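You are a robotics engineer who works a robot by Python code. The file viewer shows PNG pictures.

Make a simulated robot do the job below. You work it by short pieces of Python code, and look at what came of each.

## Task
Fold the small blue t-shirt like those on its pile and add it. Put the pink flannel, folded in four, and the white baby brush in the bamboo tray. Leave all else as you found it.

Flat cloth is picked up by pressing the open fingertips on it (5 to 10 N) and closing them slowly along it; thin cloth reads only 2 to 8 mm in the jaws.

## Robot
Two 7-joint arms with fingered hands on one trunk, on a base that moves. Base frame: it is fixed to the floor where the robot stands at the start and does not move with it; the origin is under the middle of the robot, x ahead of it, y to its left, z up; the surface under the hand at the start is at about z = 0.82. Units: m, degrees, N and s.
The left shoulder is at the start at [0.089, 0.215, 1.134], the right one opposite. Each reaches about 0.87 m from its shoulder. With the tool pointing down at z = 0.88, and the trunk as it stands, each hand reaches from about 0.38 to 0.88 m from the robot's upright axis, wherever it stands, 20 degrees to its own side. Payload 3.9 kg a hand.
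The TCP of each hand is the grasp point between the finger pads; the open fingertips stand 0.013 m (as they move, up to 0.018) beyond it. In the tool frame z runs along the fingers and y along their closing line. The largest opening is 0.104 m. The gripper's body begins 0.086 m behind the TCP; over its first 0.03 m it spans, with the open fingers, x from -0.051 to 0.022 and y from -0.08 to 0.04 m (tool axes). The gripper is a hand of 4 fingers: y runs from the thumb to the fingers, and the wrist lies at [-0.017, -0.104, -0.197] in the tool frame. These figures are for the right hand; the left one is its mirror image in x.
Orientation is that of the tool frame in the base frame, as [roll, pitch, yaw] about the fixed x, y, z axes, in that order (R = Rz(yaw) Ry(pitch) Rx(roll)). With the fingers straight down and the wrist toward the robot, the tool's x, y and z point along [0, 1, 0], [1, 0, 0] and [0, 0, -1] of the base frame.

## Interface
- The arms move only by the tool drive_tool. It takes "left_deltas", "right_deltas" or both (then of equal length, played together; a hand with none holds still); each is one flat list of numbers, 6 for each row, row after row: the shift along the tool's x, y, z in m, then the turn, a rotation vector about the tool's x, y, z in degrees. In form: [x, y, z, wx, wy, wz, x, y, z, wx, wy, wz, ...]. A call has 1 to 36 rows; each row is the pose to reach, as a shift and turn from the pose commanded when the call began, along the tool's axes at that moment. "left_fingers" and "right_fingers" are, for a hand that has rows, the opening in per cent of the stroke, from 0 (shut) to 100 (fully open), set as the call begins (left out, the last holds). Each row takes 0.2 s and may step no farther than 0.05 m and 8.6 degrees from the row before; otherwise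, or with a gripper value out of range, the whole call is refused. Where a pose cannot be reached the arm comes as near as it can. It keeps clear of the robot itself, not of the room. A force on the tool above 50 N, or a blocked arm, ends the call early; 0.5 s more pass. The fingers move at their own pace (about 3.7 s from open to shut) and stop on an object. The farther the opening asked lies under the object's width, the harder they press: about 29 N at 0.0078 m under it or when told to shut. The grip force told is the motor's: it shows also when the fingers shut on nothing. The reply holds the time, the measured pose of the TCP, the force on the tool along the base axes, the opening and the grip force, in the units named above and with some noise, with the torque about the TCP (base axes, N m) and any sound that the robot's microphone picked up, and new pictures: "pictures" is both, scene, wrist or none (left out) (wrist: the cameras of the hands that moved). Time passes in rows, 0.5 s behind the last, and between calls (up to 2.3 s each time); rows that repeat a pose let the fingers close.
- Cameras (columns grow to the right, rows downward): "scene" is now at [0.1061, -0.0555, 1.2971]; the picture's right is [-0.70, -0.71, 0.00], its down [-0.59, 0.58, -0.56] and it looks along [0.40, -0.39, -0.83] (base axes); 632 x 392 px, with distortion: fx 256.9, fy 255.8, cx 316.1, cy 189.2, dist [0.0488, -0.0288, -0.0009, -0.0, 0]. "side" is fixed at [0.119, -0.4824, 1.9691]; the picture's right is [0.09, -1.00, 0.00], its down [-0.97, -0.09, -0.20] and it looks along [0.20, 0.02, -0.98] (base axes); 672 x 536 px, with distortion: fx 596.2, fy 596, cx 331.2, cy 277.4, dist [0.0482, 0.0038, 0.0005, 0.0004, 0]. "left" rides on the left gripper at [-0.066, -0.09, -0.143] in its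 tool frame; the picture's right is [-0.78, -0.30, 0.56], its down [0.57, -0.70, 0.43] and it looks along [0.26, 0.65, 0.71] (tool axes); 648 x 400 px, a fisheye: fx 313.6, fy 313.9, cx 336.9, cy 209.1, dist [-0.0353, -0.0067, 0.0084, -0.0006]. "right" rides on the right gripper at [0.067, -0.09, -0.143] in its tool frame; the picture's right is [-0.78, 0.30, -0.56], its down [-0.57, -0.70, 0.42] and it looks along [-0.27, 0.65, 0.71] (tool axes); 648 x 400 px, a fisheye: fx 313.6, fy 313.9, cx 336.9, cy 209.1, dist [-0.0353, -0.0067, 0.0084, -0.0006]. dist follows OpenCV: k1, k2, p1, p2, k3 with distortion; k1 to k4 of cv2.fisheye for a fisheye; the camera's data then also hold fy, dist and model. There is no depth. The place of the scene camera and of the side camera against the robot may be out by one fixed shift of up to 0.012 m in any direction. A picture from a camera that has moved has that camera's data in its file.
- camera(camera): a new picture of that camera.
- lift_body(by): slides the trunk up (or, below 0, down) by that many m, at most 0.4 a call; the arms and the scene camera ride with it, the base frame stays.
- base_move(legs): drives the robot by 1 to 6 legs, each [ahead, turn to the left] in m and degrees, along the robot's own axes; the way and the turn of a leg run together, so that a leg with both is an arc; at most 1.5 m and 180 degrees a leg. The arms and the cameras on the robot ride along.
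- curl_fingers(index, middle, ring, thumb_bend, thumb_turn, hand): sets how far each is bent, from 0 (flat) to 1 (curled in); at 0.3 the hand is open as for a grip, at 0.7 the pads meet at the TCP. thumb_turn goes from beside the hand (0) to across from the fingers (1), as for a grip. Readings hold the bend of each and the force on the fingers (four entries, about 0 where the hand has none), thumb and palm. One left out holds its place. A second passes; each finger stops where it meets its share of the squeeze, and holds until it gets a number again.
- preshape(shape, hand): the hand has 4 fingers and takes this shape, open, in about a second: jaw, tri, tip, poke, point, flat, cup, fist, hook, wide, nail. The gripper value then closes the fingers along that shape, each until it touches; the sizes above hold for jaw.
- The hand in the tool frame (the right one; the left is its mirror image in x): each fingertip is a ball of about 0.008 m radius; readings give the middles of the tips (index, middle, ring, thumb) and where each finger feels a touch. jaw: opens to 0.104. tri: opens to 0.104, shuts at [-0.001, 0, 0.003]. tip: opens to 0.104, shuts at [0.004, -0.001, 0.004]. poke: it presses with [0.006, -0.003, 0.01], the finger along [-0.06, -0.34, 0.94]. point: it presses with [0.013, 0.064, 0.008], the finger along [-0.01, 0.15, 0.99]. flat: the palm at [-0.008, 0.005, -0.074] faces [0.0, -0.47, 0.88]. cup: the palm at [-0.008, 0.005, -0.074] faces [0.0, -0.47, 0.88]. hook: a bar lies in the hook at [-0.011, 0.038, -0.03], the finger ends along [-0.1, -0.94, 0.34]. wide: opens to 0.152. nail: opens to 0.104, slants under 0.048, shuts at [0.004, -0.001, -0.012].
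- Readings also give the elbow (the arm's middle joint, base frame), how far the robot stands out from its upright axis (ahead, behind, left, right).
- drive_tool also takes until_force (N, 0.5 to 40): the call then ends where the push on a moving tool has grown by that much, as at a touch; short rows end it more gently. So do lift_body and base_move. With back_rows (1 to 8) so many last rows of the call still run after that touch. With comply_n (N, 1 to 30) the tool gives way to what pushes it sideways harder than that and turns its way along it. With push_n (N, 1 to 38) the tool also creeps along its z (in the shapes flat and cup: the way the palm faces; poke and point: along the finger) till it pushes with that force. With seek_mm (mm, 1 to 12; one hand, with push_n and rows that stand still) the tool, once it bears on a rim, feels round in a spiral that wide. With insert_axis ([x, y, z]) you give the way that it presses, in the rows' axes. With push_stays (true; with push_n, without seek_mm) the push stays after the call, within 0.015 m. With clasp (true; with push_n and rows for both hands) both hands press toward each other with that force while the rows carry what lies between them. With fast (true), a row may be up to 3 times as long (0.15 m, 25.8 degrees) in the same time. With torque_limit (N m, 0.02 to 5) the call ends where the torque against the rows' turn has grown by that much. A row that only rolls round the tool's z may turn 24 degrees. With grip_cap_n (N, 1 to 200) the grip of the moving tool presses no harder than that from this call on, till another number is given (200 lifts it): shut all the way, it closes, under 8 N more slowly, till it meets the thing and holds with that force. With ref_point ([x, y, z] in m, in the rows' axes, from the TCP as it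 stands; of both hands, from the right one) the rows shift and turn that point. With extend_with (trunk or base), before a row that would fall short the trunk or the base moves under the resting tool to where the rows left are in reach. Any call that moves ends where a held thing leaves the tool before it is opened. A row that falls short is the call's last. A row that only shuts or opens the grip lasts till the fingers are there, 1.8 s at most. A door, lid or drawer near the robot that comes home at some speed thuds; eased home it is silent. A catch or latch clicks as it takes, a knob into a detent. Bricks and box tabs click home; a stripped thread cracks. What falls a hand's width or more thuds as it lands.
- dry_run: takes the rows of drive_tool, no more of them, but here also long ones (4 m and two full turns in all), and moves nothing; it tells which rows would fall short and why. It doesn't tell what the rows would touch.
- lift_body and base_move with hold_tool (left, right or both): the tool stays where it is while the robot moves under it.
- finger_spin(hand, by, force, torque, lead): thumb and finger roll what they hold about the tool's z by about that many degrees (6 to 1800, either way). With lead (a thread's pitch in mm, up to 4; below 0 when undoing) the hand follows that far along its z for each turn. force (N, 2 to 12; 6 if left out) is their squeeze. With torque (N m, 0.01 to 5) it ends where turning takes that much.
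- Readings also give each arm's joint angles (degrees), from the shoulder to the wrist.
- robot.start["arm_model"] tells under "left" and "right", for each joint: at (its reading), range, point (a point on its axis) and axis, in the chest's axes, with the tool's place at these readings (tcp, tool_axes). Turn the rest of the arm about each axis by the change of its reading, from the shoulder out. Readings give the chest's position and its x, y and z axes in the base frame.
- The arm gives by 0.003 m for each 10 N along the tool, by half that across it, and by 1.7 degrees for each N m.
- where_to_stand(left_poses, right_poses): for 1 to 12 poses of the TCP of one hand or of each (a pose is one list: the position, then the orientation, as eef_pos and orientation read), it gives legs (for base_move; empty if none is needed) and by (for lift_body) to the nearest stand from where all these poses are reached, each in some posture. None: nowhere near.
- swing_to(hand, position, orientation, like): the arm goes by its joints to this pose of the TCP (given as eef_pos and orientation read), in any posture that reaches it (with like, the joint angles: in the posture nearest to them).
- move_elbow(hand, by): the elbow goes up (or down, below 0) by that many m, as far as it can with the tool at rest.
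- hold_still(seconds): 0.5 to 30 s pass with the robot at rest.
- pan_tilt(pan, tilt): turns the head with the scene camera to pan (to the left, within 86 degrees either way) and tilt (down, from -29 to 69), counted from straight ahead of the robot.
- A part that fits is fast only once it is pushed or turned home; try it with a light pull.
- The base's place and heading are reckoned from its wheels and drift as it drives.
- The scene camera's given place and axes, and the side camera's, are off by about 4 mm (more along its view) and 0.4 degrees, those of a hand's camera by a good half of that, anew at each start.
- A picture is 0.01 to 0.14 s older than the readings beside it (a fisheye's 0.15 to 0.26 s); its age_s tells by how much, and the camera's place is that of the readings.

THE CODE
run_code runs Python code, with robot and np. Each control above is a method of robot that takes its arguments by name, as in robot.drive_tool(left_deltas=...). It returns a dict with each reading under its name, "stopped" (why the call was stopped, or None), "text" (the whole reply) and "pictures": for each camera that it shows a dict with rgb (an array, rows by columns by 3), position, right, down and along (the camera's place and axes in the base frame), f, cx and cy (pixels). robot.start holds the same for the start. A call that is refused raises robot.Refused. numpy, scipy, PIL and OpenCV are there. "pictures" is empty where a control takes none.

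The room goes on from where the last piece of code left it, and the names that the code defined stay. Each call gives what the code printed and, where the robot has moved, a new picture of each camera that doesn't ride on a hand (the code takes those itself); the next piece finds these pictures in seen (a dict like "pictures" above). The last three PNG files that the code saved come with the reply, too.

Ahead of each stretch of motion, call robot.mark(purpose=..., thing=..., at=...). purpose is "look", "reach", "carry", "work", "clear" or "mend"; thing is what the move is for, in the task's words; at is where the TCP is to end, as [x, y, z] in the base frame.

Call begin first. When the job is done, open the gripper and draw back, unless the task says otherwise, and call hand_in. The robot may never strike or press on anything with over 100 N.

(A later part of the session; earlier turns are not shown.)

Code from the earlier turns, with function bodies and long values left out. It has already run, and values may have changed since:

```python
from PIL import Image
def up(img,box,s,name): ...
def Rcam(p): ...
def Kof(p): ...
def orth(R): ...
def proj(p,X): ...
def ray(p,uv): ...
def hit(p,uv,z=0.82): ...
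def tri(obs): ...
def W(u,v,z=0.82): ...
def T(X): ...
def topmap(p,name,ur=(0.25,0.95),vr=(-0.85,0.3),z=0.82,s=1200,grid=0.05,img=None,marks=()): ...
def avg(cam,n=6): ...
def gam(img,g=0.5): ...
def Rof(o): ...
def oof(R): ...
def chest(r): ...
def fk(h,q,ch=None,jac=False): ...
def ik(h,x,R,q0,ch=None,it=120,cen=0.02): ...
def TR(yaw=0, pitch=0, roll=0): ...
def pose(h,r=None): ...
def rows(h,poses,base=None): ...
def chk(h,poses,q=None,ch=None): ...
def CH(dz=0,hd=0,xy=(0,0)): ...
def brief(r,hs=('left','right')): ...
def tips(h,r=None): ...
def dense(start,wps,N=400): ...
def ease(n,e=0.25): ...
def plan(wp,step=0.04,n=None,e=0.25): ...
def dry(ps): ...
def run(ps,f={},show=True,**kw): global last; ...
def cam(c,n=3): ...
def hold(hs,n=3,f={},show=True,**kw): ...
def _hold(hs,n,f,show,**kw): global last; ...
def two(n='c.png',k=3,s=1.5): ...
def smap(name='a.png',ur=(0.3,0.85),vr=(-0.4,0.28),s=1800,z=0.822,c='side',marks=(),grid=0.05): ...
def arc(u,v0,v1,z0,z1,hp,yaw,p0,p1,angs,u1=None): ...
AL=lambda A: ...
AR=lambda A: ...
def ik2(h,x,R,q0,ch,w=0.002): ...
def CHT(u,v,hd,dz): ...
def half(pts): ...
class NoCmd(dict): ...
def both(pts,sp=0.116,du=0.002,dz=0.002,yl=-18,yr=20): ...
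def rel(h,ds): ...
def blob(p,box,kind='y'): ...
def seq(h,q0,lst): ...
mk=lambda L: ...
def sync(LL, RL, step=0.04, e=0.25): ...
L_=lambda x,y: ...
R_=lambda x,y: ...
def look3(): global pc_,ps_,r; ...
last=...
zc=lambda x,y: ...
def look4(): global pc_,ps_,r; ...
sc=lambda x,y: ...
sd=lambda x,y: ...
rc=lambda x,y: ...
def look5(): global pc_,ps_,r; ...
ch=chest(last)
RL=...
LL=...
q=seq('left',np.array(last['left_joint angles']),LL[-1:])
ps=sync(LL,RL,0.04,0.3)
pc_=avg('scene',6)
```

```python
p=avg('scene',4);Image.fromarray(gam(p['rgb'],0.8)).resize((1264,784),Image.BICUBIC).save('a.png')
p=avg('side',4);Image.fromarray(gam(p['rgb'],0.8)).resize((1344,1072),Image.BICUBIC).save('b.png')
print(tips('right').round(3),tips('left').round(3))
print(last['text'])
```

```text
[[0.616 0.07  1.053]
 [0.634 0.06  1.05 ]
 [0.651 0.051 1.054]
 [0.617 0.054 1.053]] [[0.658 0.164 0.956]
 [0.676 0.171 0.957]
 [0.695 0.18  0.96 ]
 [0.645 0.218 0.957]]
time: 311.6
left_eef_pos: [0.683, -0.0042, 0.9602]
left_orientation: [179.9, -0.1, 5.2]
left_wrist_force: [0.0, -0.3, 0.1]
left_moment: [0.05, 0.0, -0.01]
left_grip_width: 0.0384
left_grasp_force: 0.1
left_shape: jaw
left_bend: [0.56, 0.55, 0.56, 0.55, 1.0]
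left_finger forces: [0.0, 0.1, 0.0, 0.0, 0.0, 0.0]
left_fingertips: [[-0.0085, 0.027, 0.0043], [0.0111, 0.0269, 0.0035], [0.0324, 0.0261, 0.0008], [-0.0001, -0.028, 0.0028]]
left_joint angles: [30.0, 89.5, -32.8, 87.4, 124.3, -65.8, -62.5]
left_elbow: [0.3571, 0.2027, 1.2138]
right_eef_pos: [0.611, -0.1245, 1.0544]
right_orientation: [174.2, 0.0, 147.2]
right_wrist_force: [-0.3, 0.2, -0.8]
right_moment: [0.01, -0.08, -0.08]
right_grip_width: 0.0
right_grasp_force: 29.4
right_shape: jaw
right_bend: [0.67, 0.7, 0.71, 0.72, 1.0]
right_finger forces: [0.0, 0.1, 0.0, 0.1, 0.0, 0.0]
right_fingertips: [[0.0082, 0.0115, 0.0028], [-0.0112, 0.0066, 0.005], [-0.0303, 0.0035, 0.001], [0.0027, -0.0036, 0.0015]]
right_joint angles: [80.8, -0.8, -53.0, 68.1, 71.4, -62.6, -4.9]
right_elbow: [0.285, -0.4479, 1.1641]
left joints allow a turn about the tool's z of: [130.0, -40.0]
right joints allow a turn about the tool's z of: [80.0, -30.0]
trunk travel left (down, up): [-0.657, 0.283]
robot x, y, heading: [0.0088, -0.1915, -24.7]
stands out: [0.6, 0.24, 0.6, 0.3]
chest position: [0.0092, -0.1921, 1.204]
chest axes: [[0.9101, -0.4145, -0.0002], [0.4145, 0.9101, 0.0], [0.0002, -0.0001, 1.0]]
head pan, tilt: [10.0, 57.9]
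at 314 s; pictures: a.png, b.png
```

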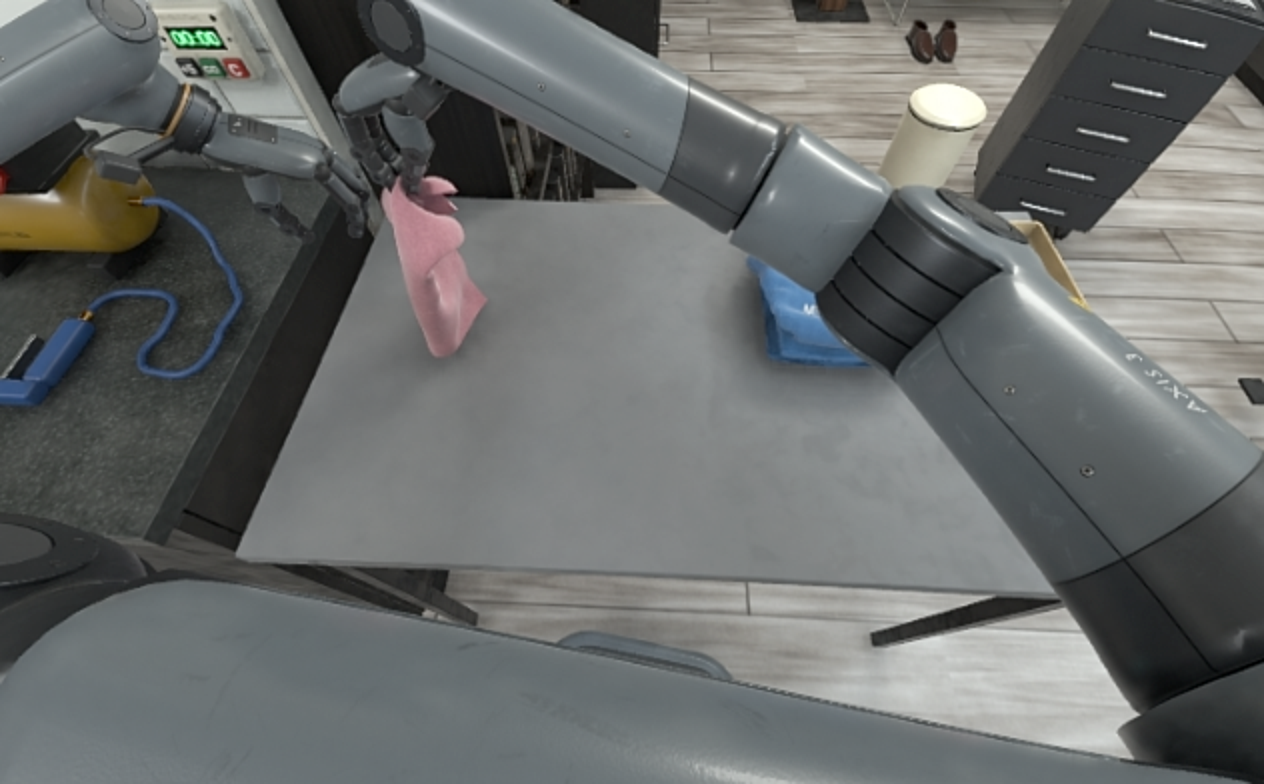

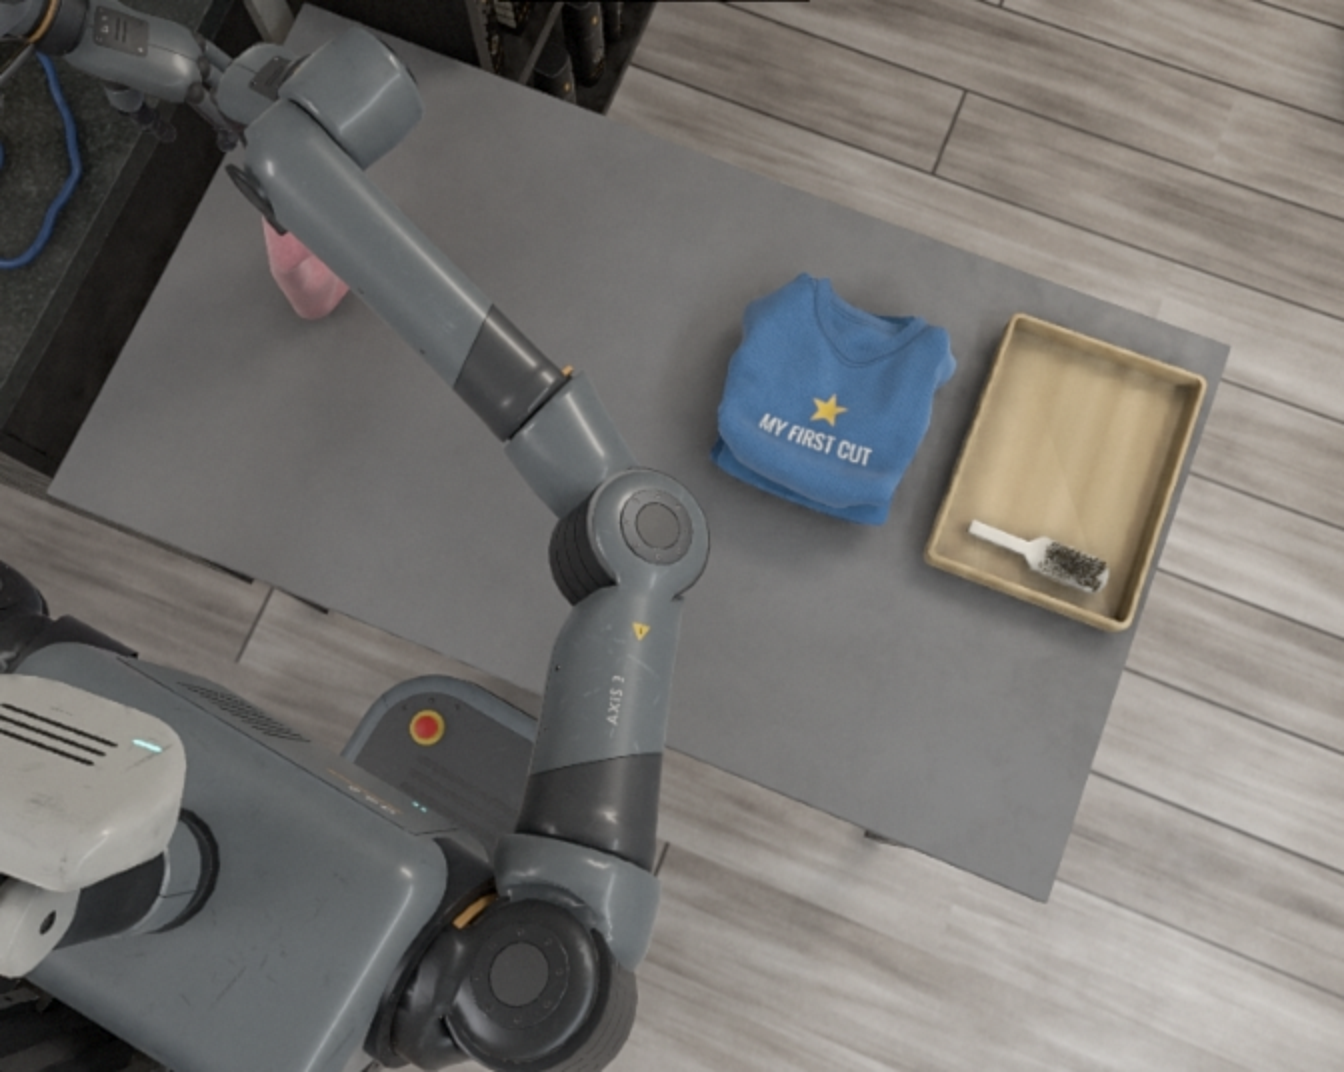

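```python
robot.mark(purpose="mend",thing="pink flannel",at=W(0.62,-0.23,0.845).tolist())
ps=plan({'right':mk([((0.62,0.02,1.038),(74,5,0)),((0.62,-0.03,1.026),(74,4,0)),((0.62,-0.075,1.008),(74,3,0))])},step=0.018,e=0.15)
if dry(ps): run(ps)
l,r=two()
p=avg('scene',4);Image.fromarray(gam(p['rgb'][40:240,150:400],0.8)).resize((1250,1000),Image.BICUBIC).save('a.png')
```

```text
dry: every row is in reach
t 316.7 stopped: None chest z 1.2037
  right T [ 0.6203 -0.0749  1.0074] ori [177.0, -0.4, 147.3] F [-0.3, -0.1, -0.3] w 0.0 gf 29.3 ff [0.1, 0.0, 0.0, 0.0, 0.0, 0.1] q [ 67.  18. -53.  89.  73. -67.  -8.] elb [ 0.39 -0.46  1.12]
   | right joints allow a turn about the tool's z of: [150.0, -60.0]
at 317 s; pictures: scene, side, c.png, a.png
```

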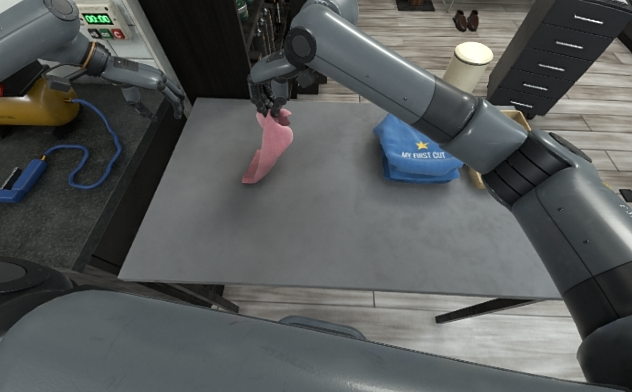

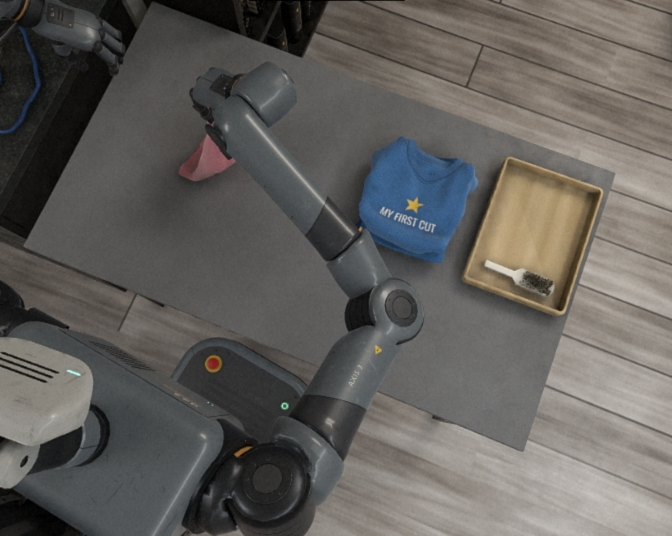

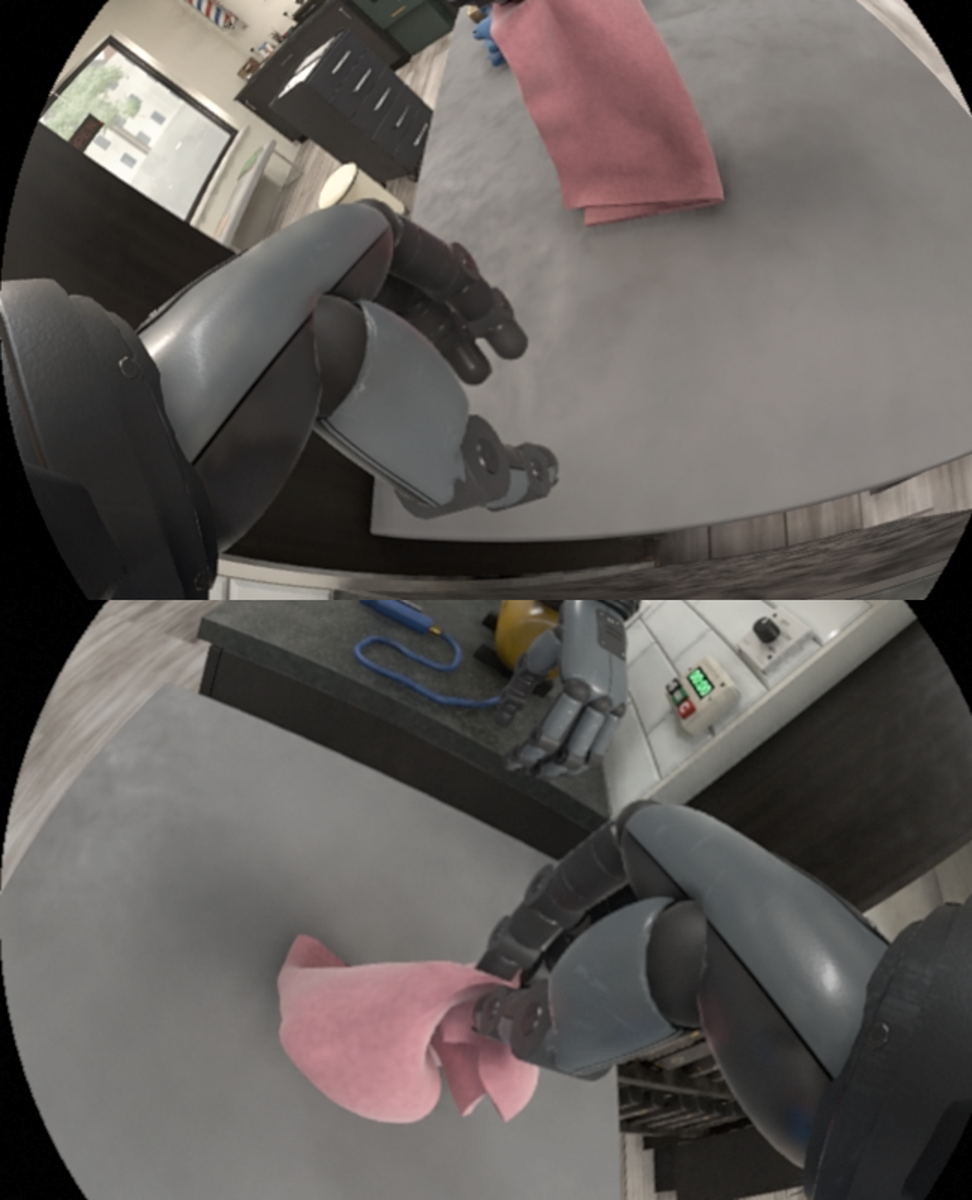

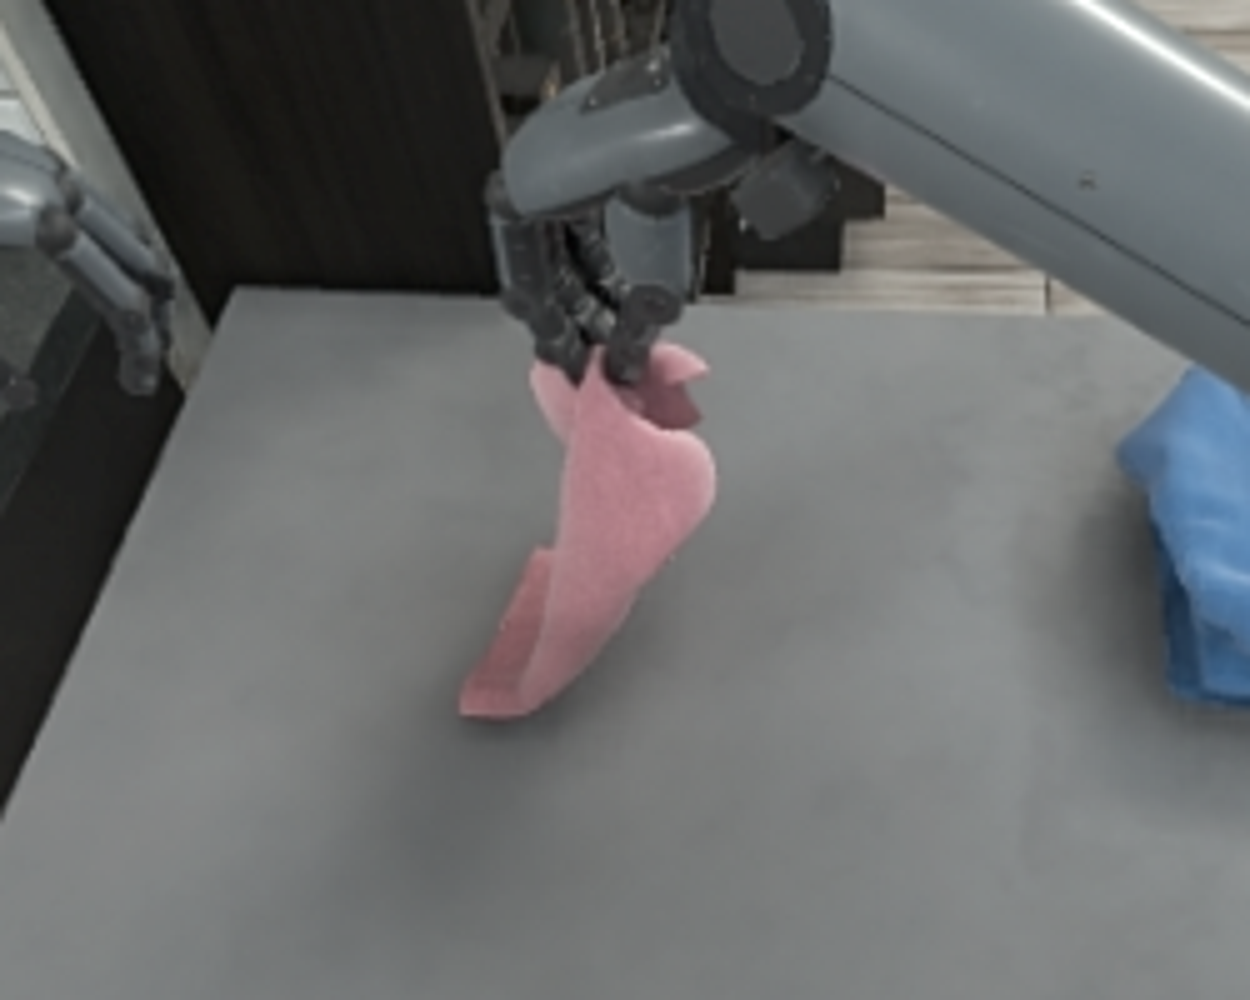

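```python
ps=plan({'right':mk([((0.62,-0.12,0.968),(74,2,0)),((0.62,-0.168,0.91),(74,1,0)),((0.62,-0.205,0.862),(74,0,0)),((0.62,-0.215,0.843),(74,0,0))])},step=0.025,e=0.2)
if dry(ps): run(ps)
l,r=two()
p=avg('scene',4);Image.fromarray(gam(p['rgb'][40:240,200:450],0.8)).resize((1250,1000),Image.BICUBIC).save('a.png')
smap('b.png',ur=(0.42,0.80),vr=(-0.35,0.12),s=2400)
```

```text
dry: every row is in reach
t 319.8 stopped: None chest z 1.2032
  right T [ 0.6208 -0.2153  0.8441] ori [179.9, 0.3, 147.3] F [-0.1, 0.6, 1.4] w 0.0 gf 29.0 ff [0.0, 0.0, 0.2, 0.0, 0.0, 0.0] q [ 49.  32. -57.  91.  73. -58. -26.] elb [ 0.33 -0.54  1.06]
   | right joints allow a turn about the tool's z of: [150.0, -80.0]
at 320 s; pictures: scene, side, c.png, a.png, b.png
```

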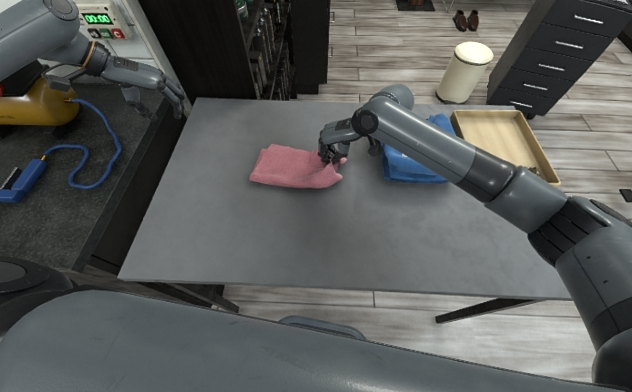

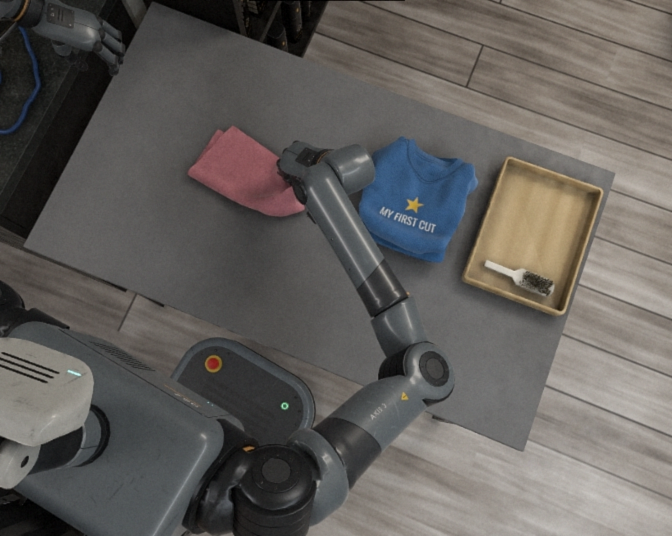

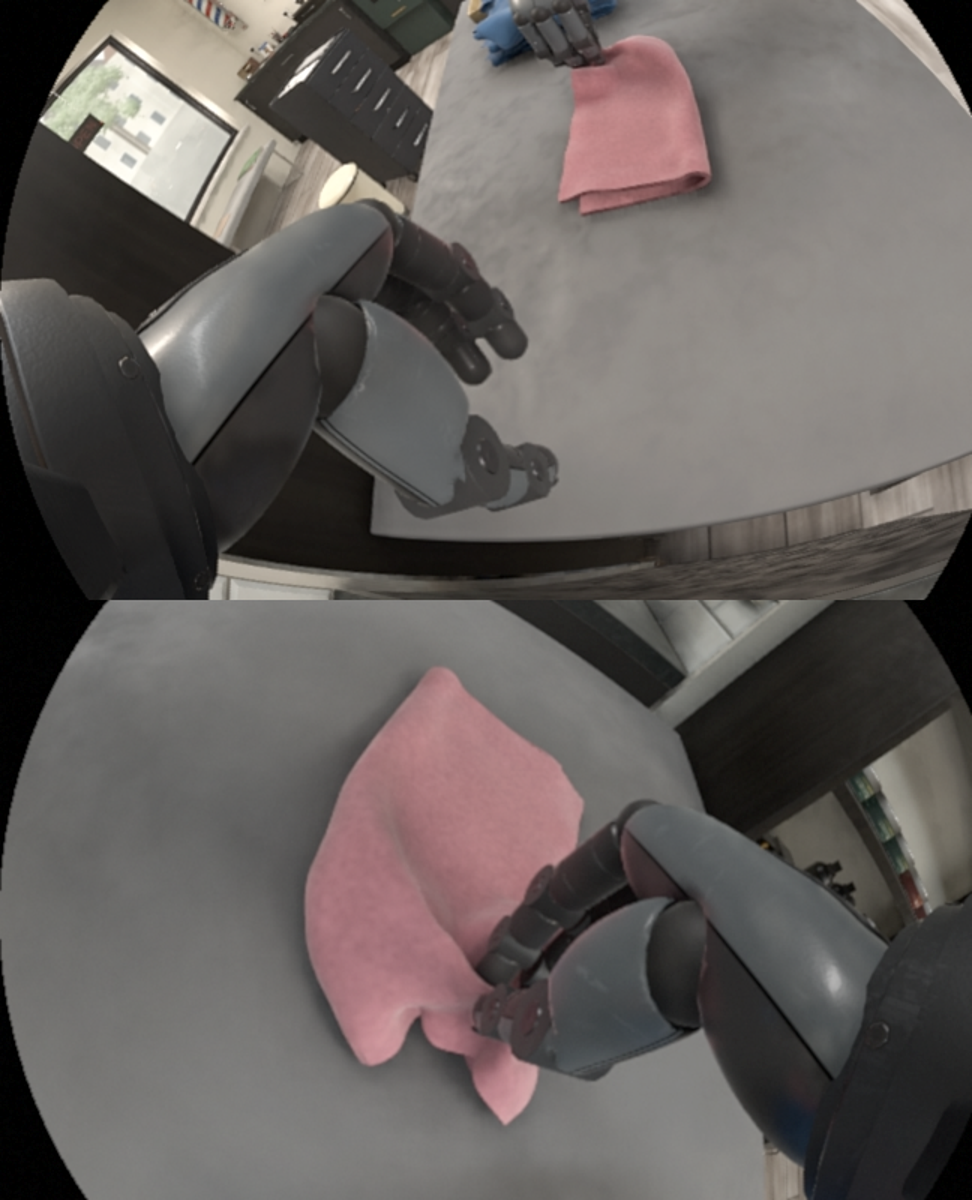

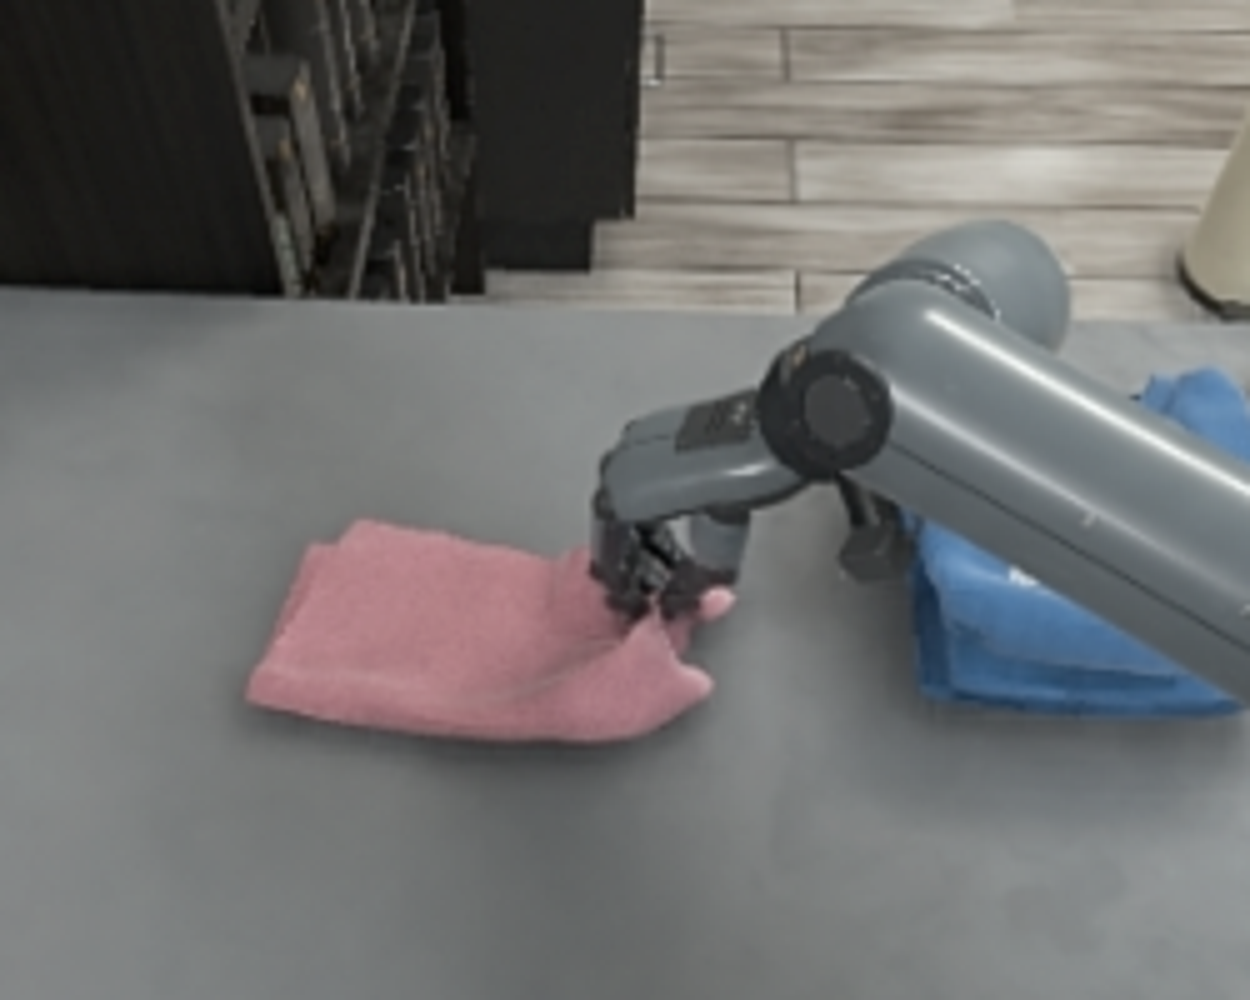

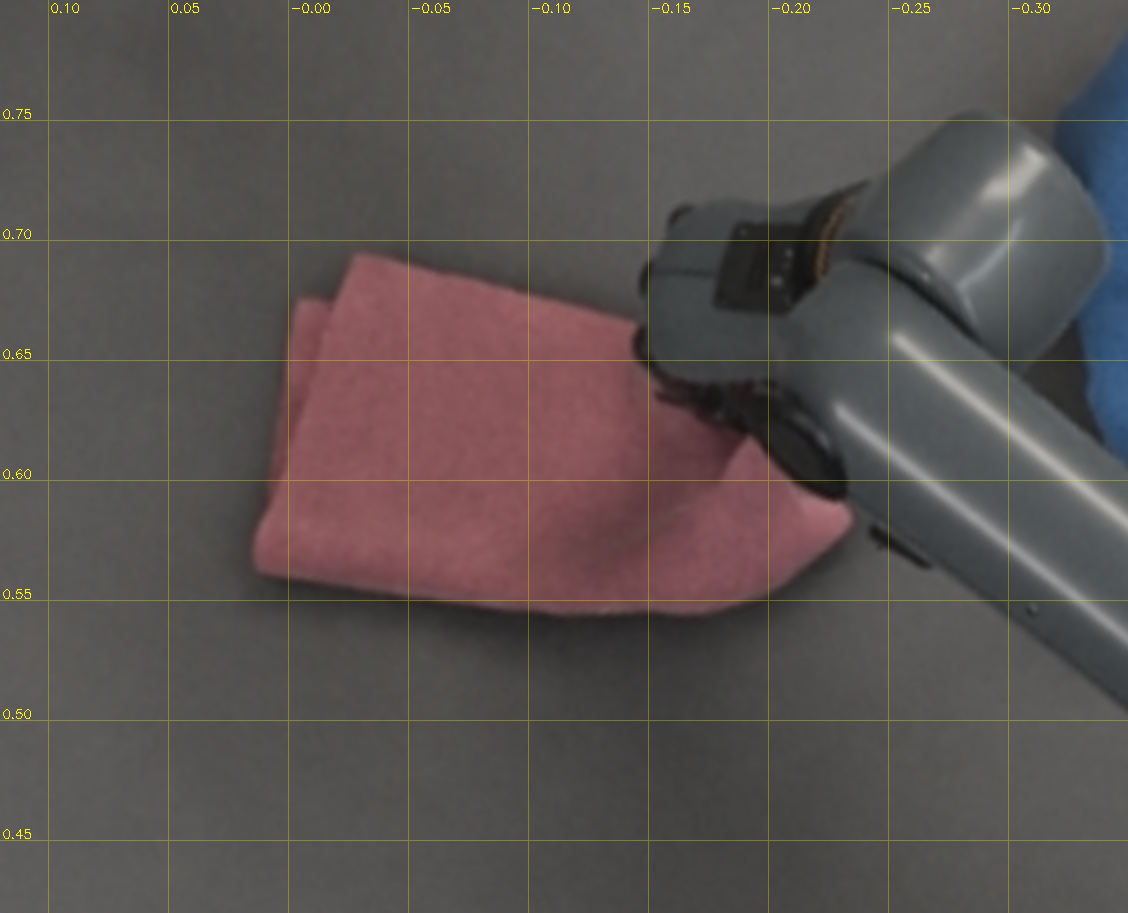

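```python
hold(['right'],4,push_n=3)
ds=[(-0.0008*k,-0.0028*k,0) for k in range(1,10)]
run({'right':rel('right',ds)},{'right':46},push_n=2.5)
l,r=two()
```

```text
t 321.1 stopped: None chest z 1.2032
  right T [ 0.621  -0.2153  0.8428] ori [179.9, 0.4, 147.2] F [-0.6, 0.1, 2.2] w 0.0 gf 28.5 ff [0.0, 0.0, 0.1, 0.0, 0.0, 0.0] q [ 49.  32. -57.  91.  73. -58. -26.] elb [ 0.33 -0.54  1.06]
   | left_mean force: [0.14, -0.25, -0.01]
   | right_mean force: [-0.08, 0.44, 2.03]
   | right joints allow a turn about the tool's z of: [150.0, -70.0]
t 323.5 stopped: None chest z 1.2031
  right T [ 0.6136 -0.2405  0.8415] ori [179.9, 0.3, 147.3] F [-0.3, 0.7, 2.1] w 0.0469 gf 0.0 ff [0.1, 0.0, 0.0, 0.1, 0.0, 0.1] q [ 47.  35. -56.  94.  74. -58. -28.] elb [ 0.32 -0.56  1.06]
   | right joints allow a turn about the tool's z of: [150.0, -90.0]
at 324 s; pictures: scene, side, c.png
```

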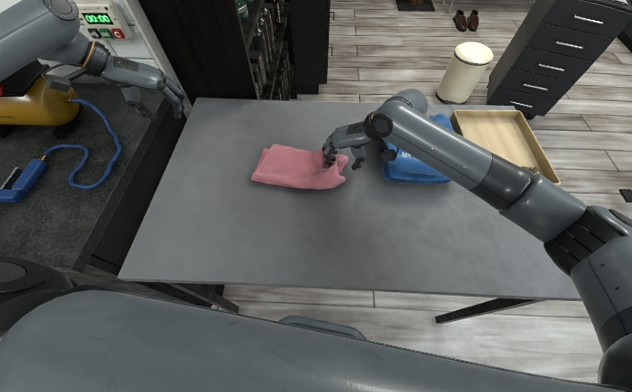

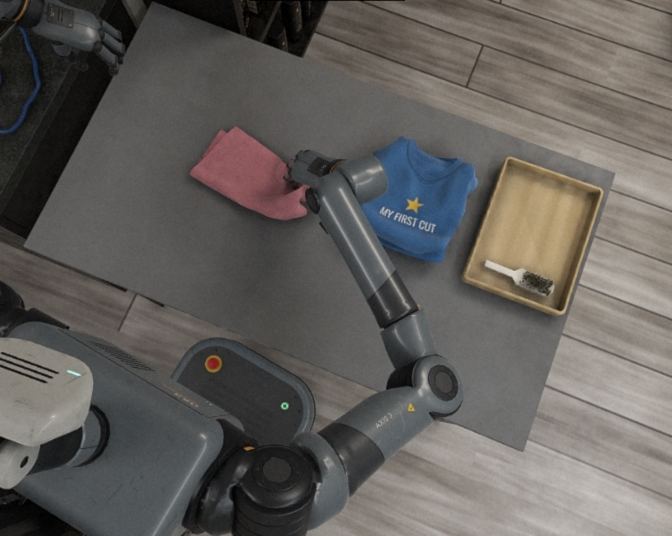

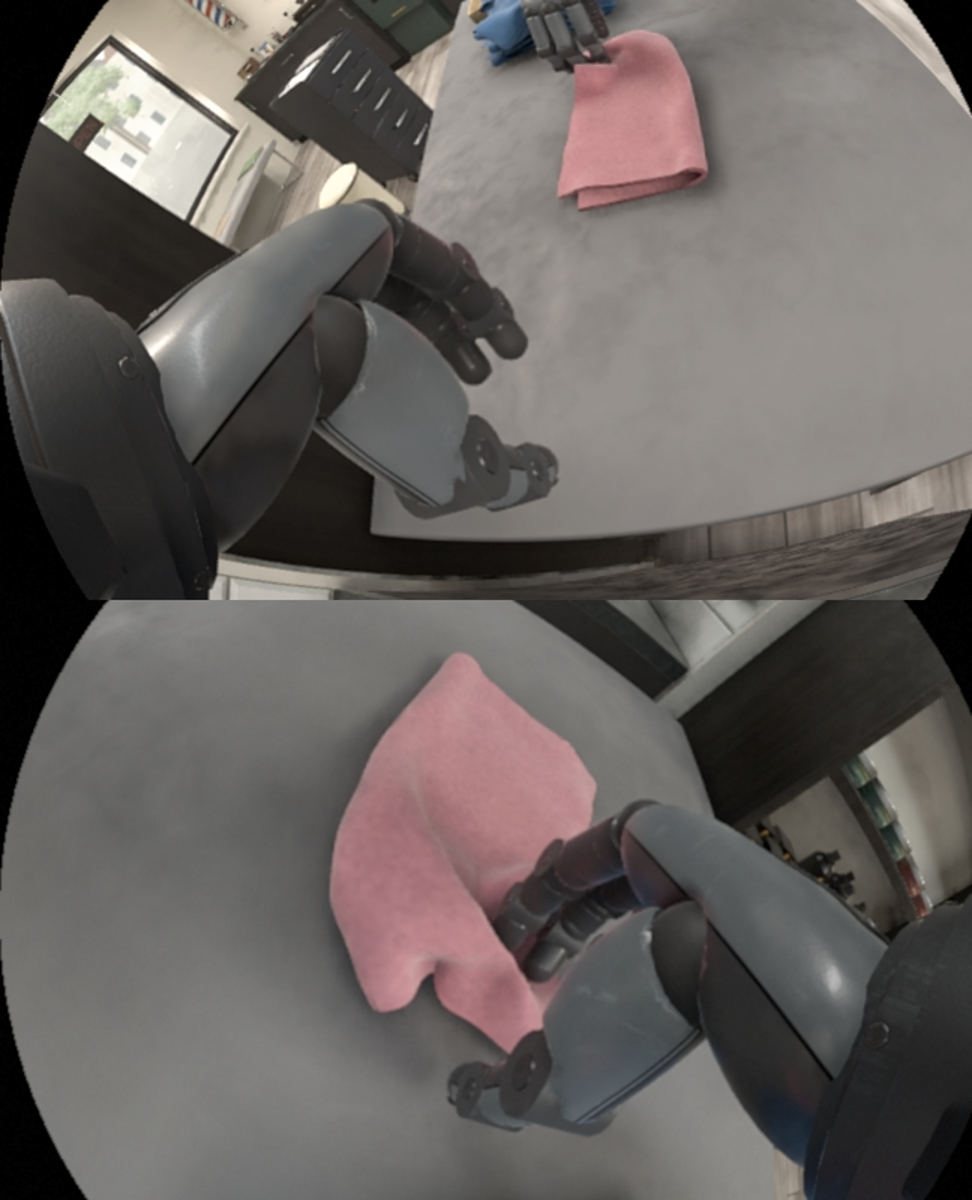

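```python
robot.mark(purpose="clear",thing="pink flannel",at=W(0.61,-0.29,0.95).tolist())
ps=plan({'right':mk([((0.6136,-0.241,0.875),(74,0,0)),((0.61,-0.29,0.95),(74,0,0))])},step=0.03,e=0.25)
if dry(ps): run(ps,{'right':40})
l,r=two()
p=avg('scene',4);Image.fromarray(gam(p['rgb'][100:230,230:390],0.8)).resize((1280,1040),Image.BICUBIC).save('a.png')
smap('b.png',ur=(0.46,0.76),vr=(-0.33,0.08),s=3000)
```

```text
dry: every row is in reach
t 325.2 stopped: None chest z 1.2031
  right T [ 0.6105 -0.2898  0.9494] ori [-179.9, -0.1, 147.3] F [-0.2, -0.1, -0.4] w 0.0416 gf 0.1 ff [0.1, 0.0, 0.0, 0.0, 0.0, 0.1] q [ 50.  45. -46. 104.  84. -69. -25.] elb [ 0.31 -0.6   1.1 ]
   | right joints allow a turn about the tool's z of: [170.0, -150.0]
at 325 s; pictures: scene, side, c.png, a.png, b.png
```

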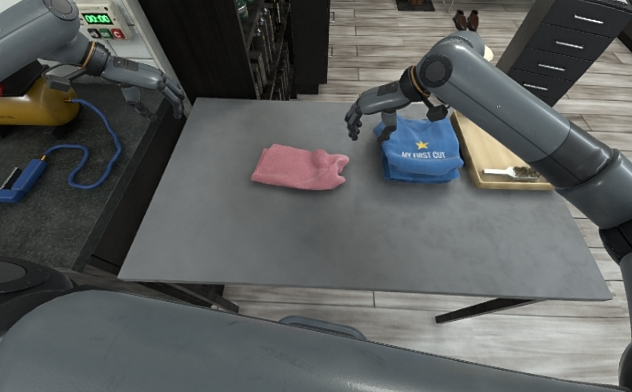

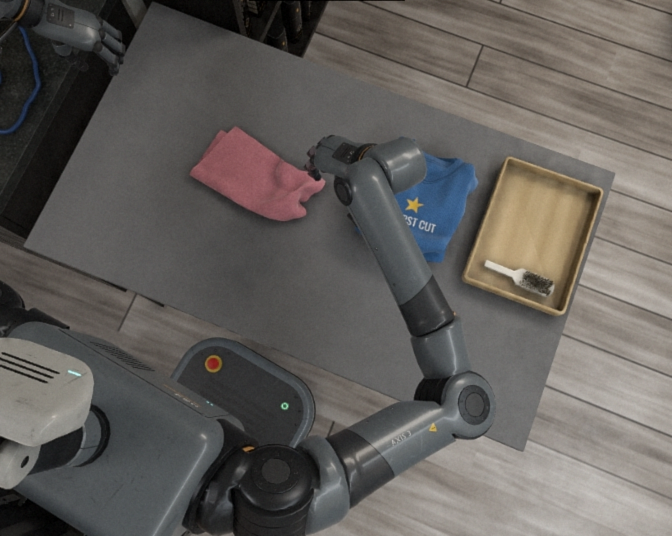

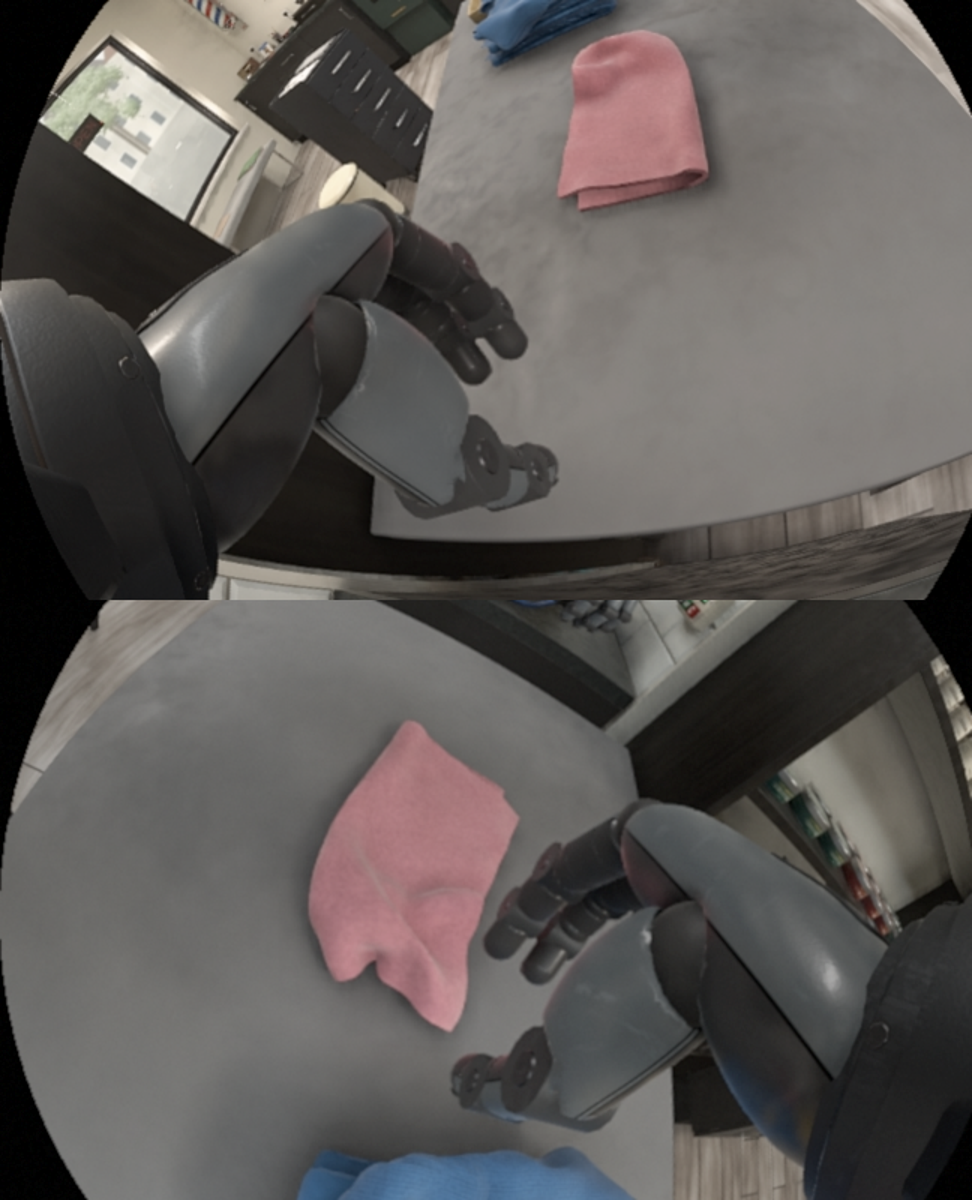

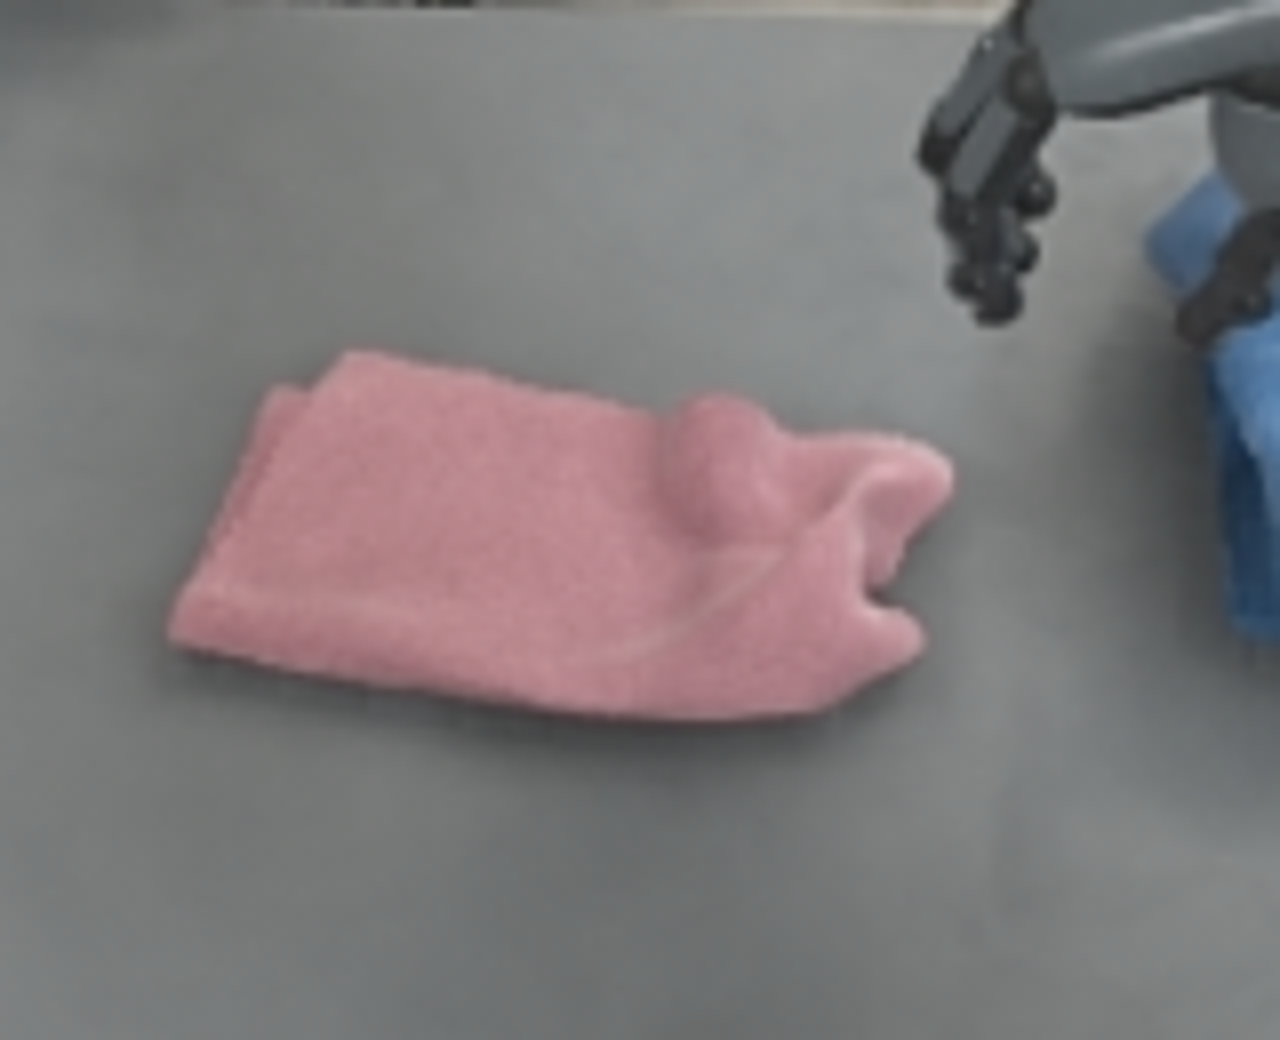

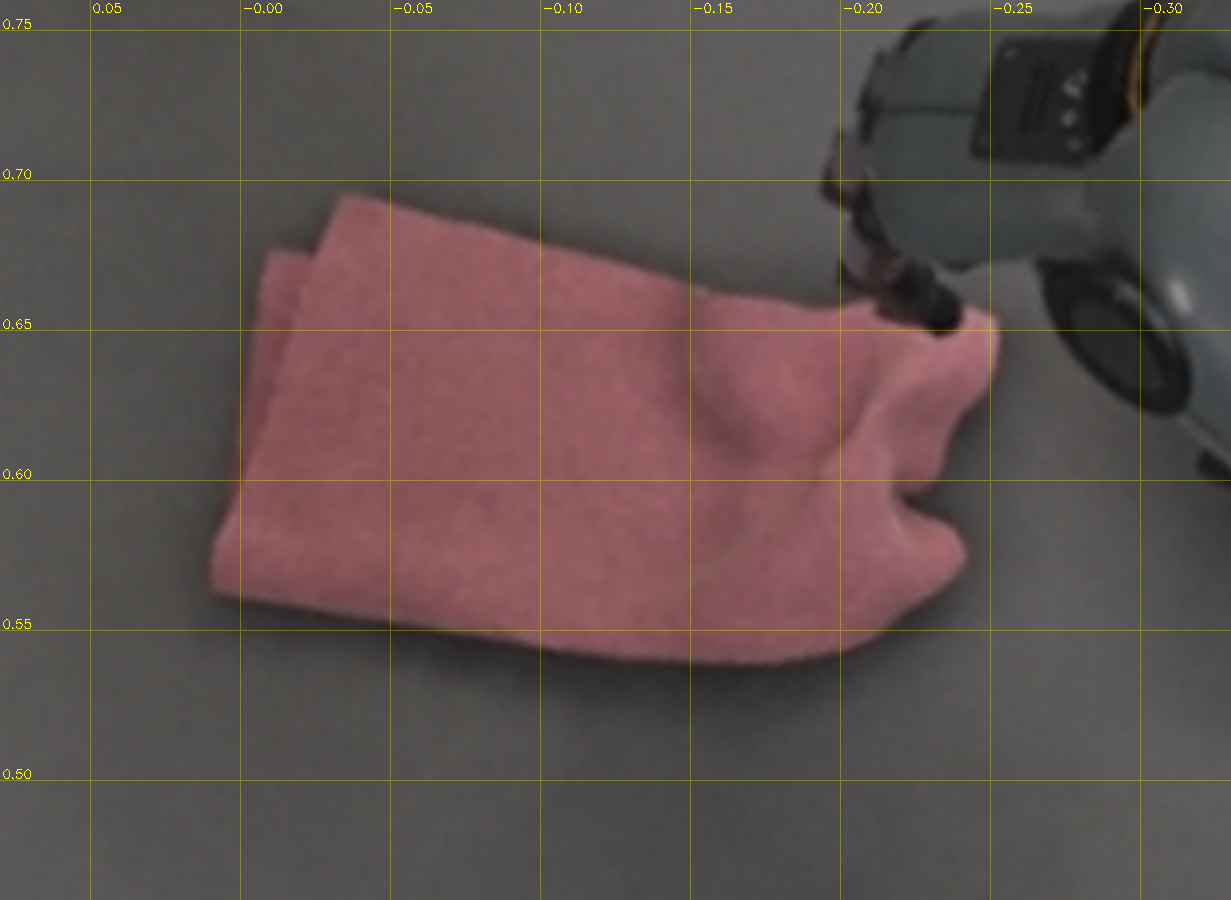

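```python
r=avg('right',10)
im=r['rgb'][150:300,190:340].astype(float)
im=np.clip((im-60)*1.7,0,255).astype(np.uint8)
Image.fromarray(im).resize((1200,1200),Image.BICUBIC).save('a.png')
topmap(r,'b.png',ur=(0.50,0.74),vr=(-0.31,0.03),s=3600,z=0.828,img=np.clip((r['rgb'].astype(float)-60)*1.7,0,255).astype(np.uint8))
l=avg('left',10)
im=l['rgb'][10:150,360:490].astype(float)
im=np.clip((im-60)*1.7,0,255).astype(np.uint8)
Image.fromarray(im).resize((1040,1120),Image.BICUBIC).save('c.png')
```

```text
at 325 s; pictures: a.png, b.png, c.png
```

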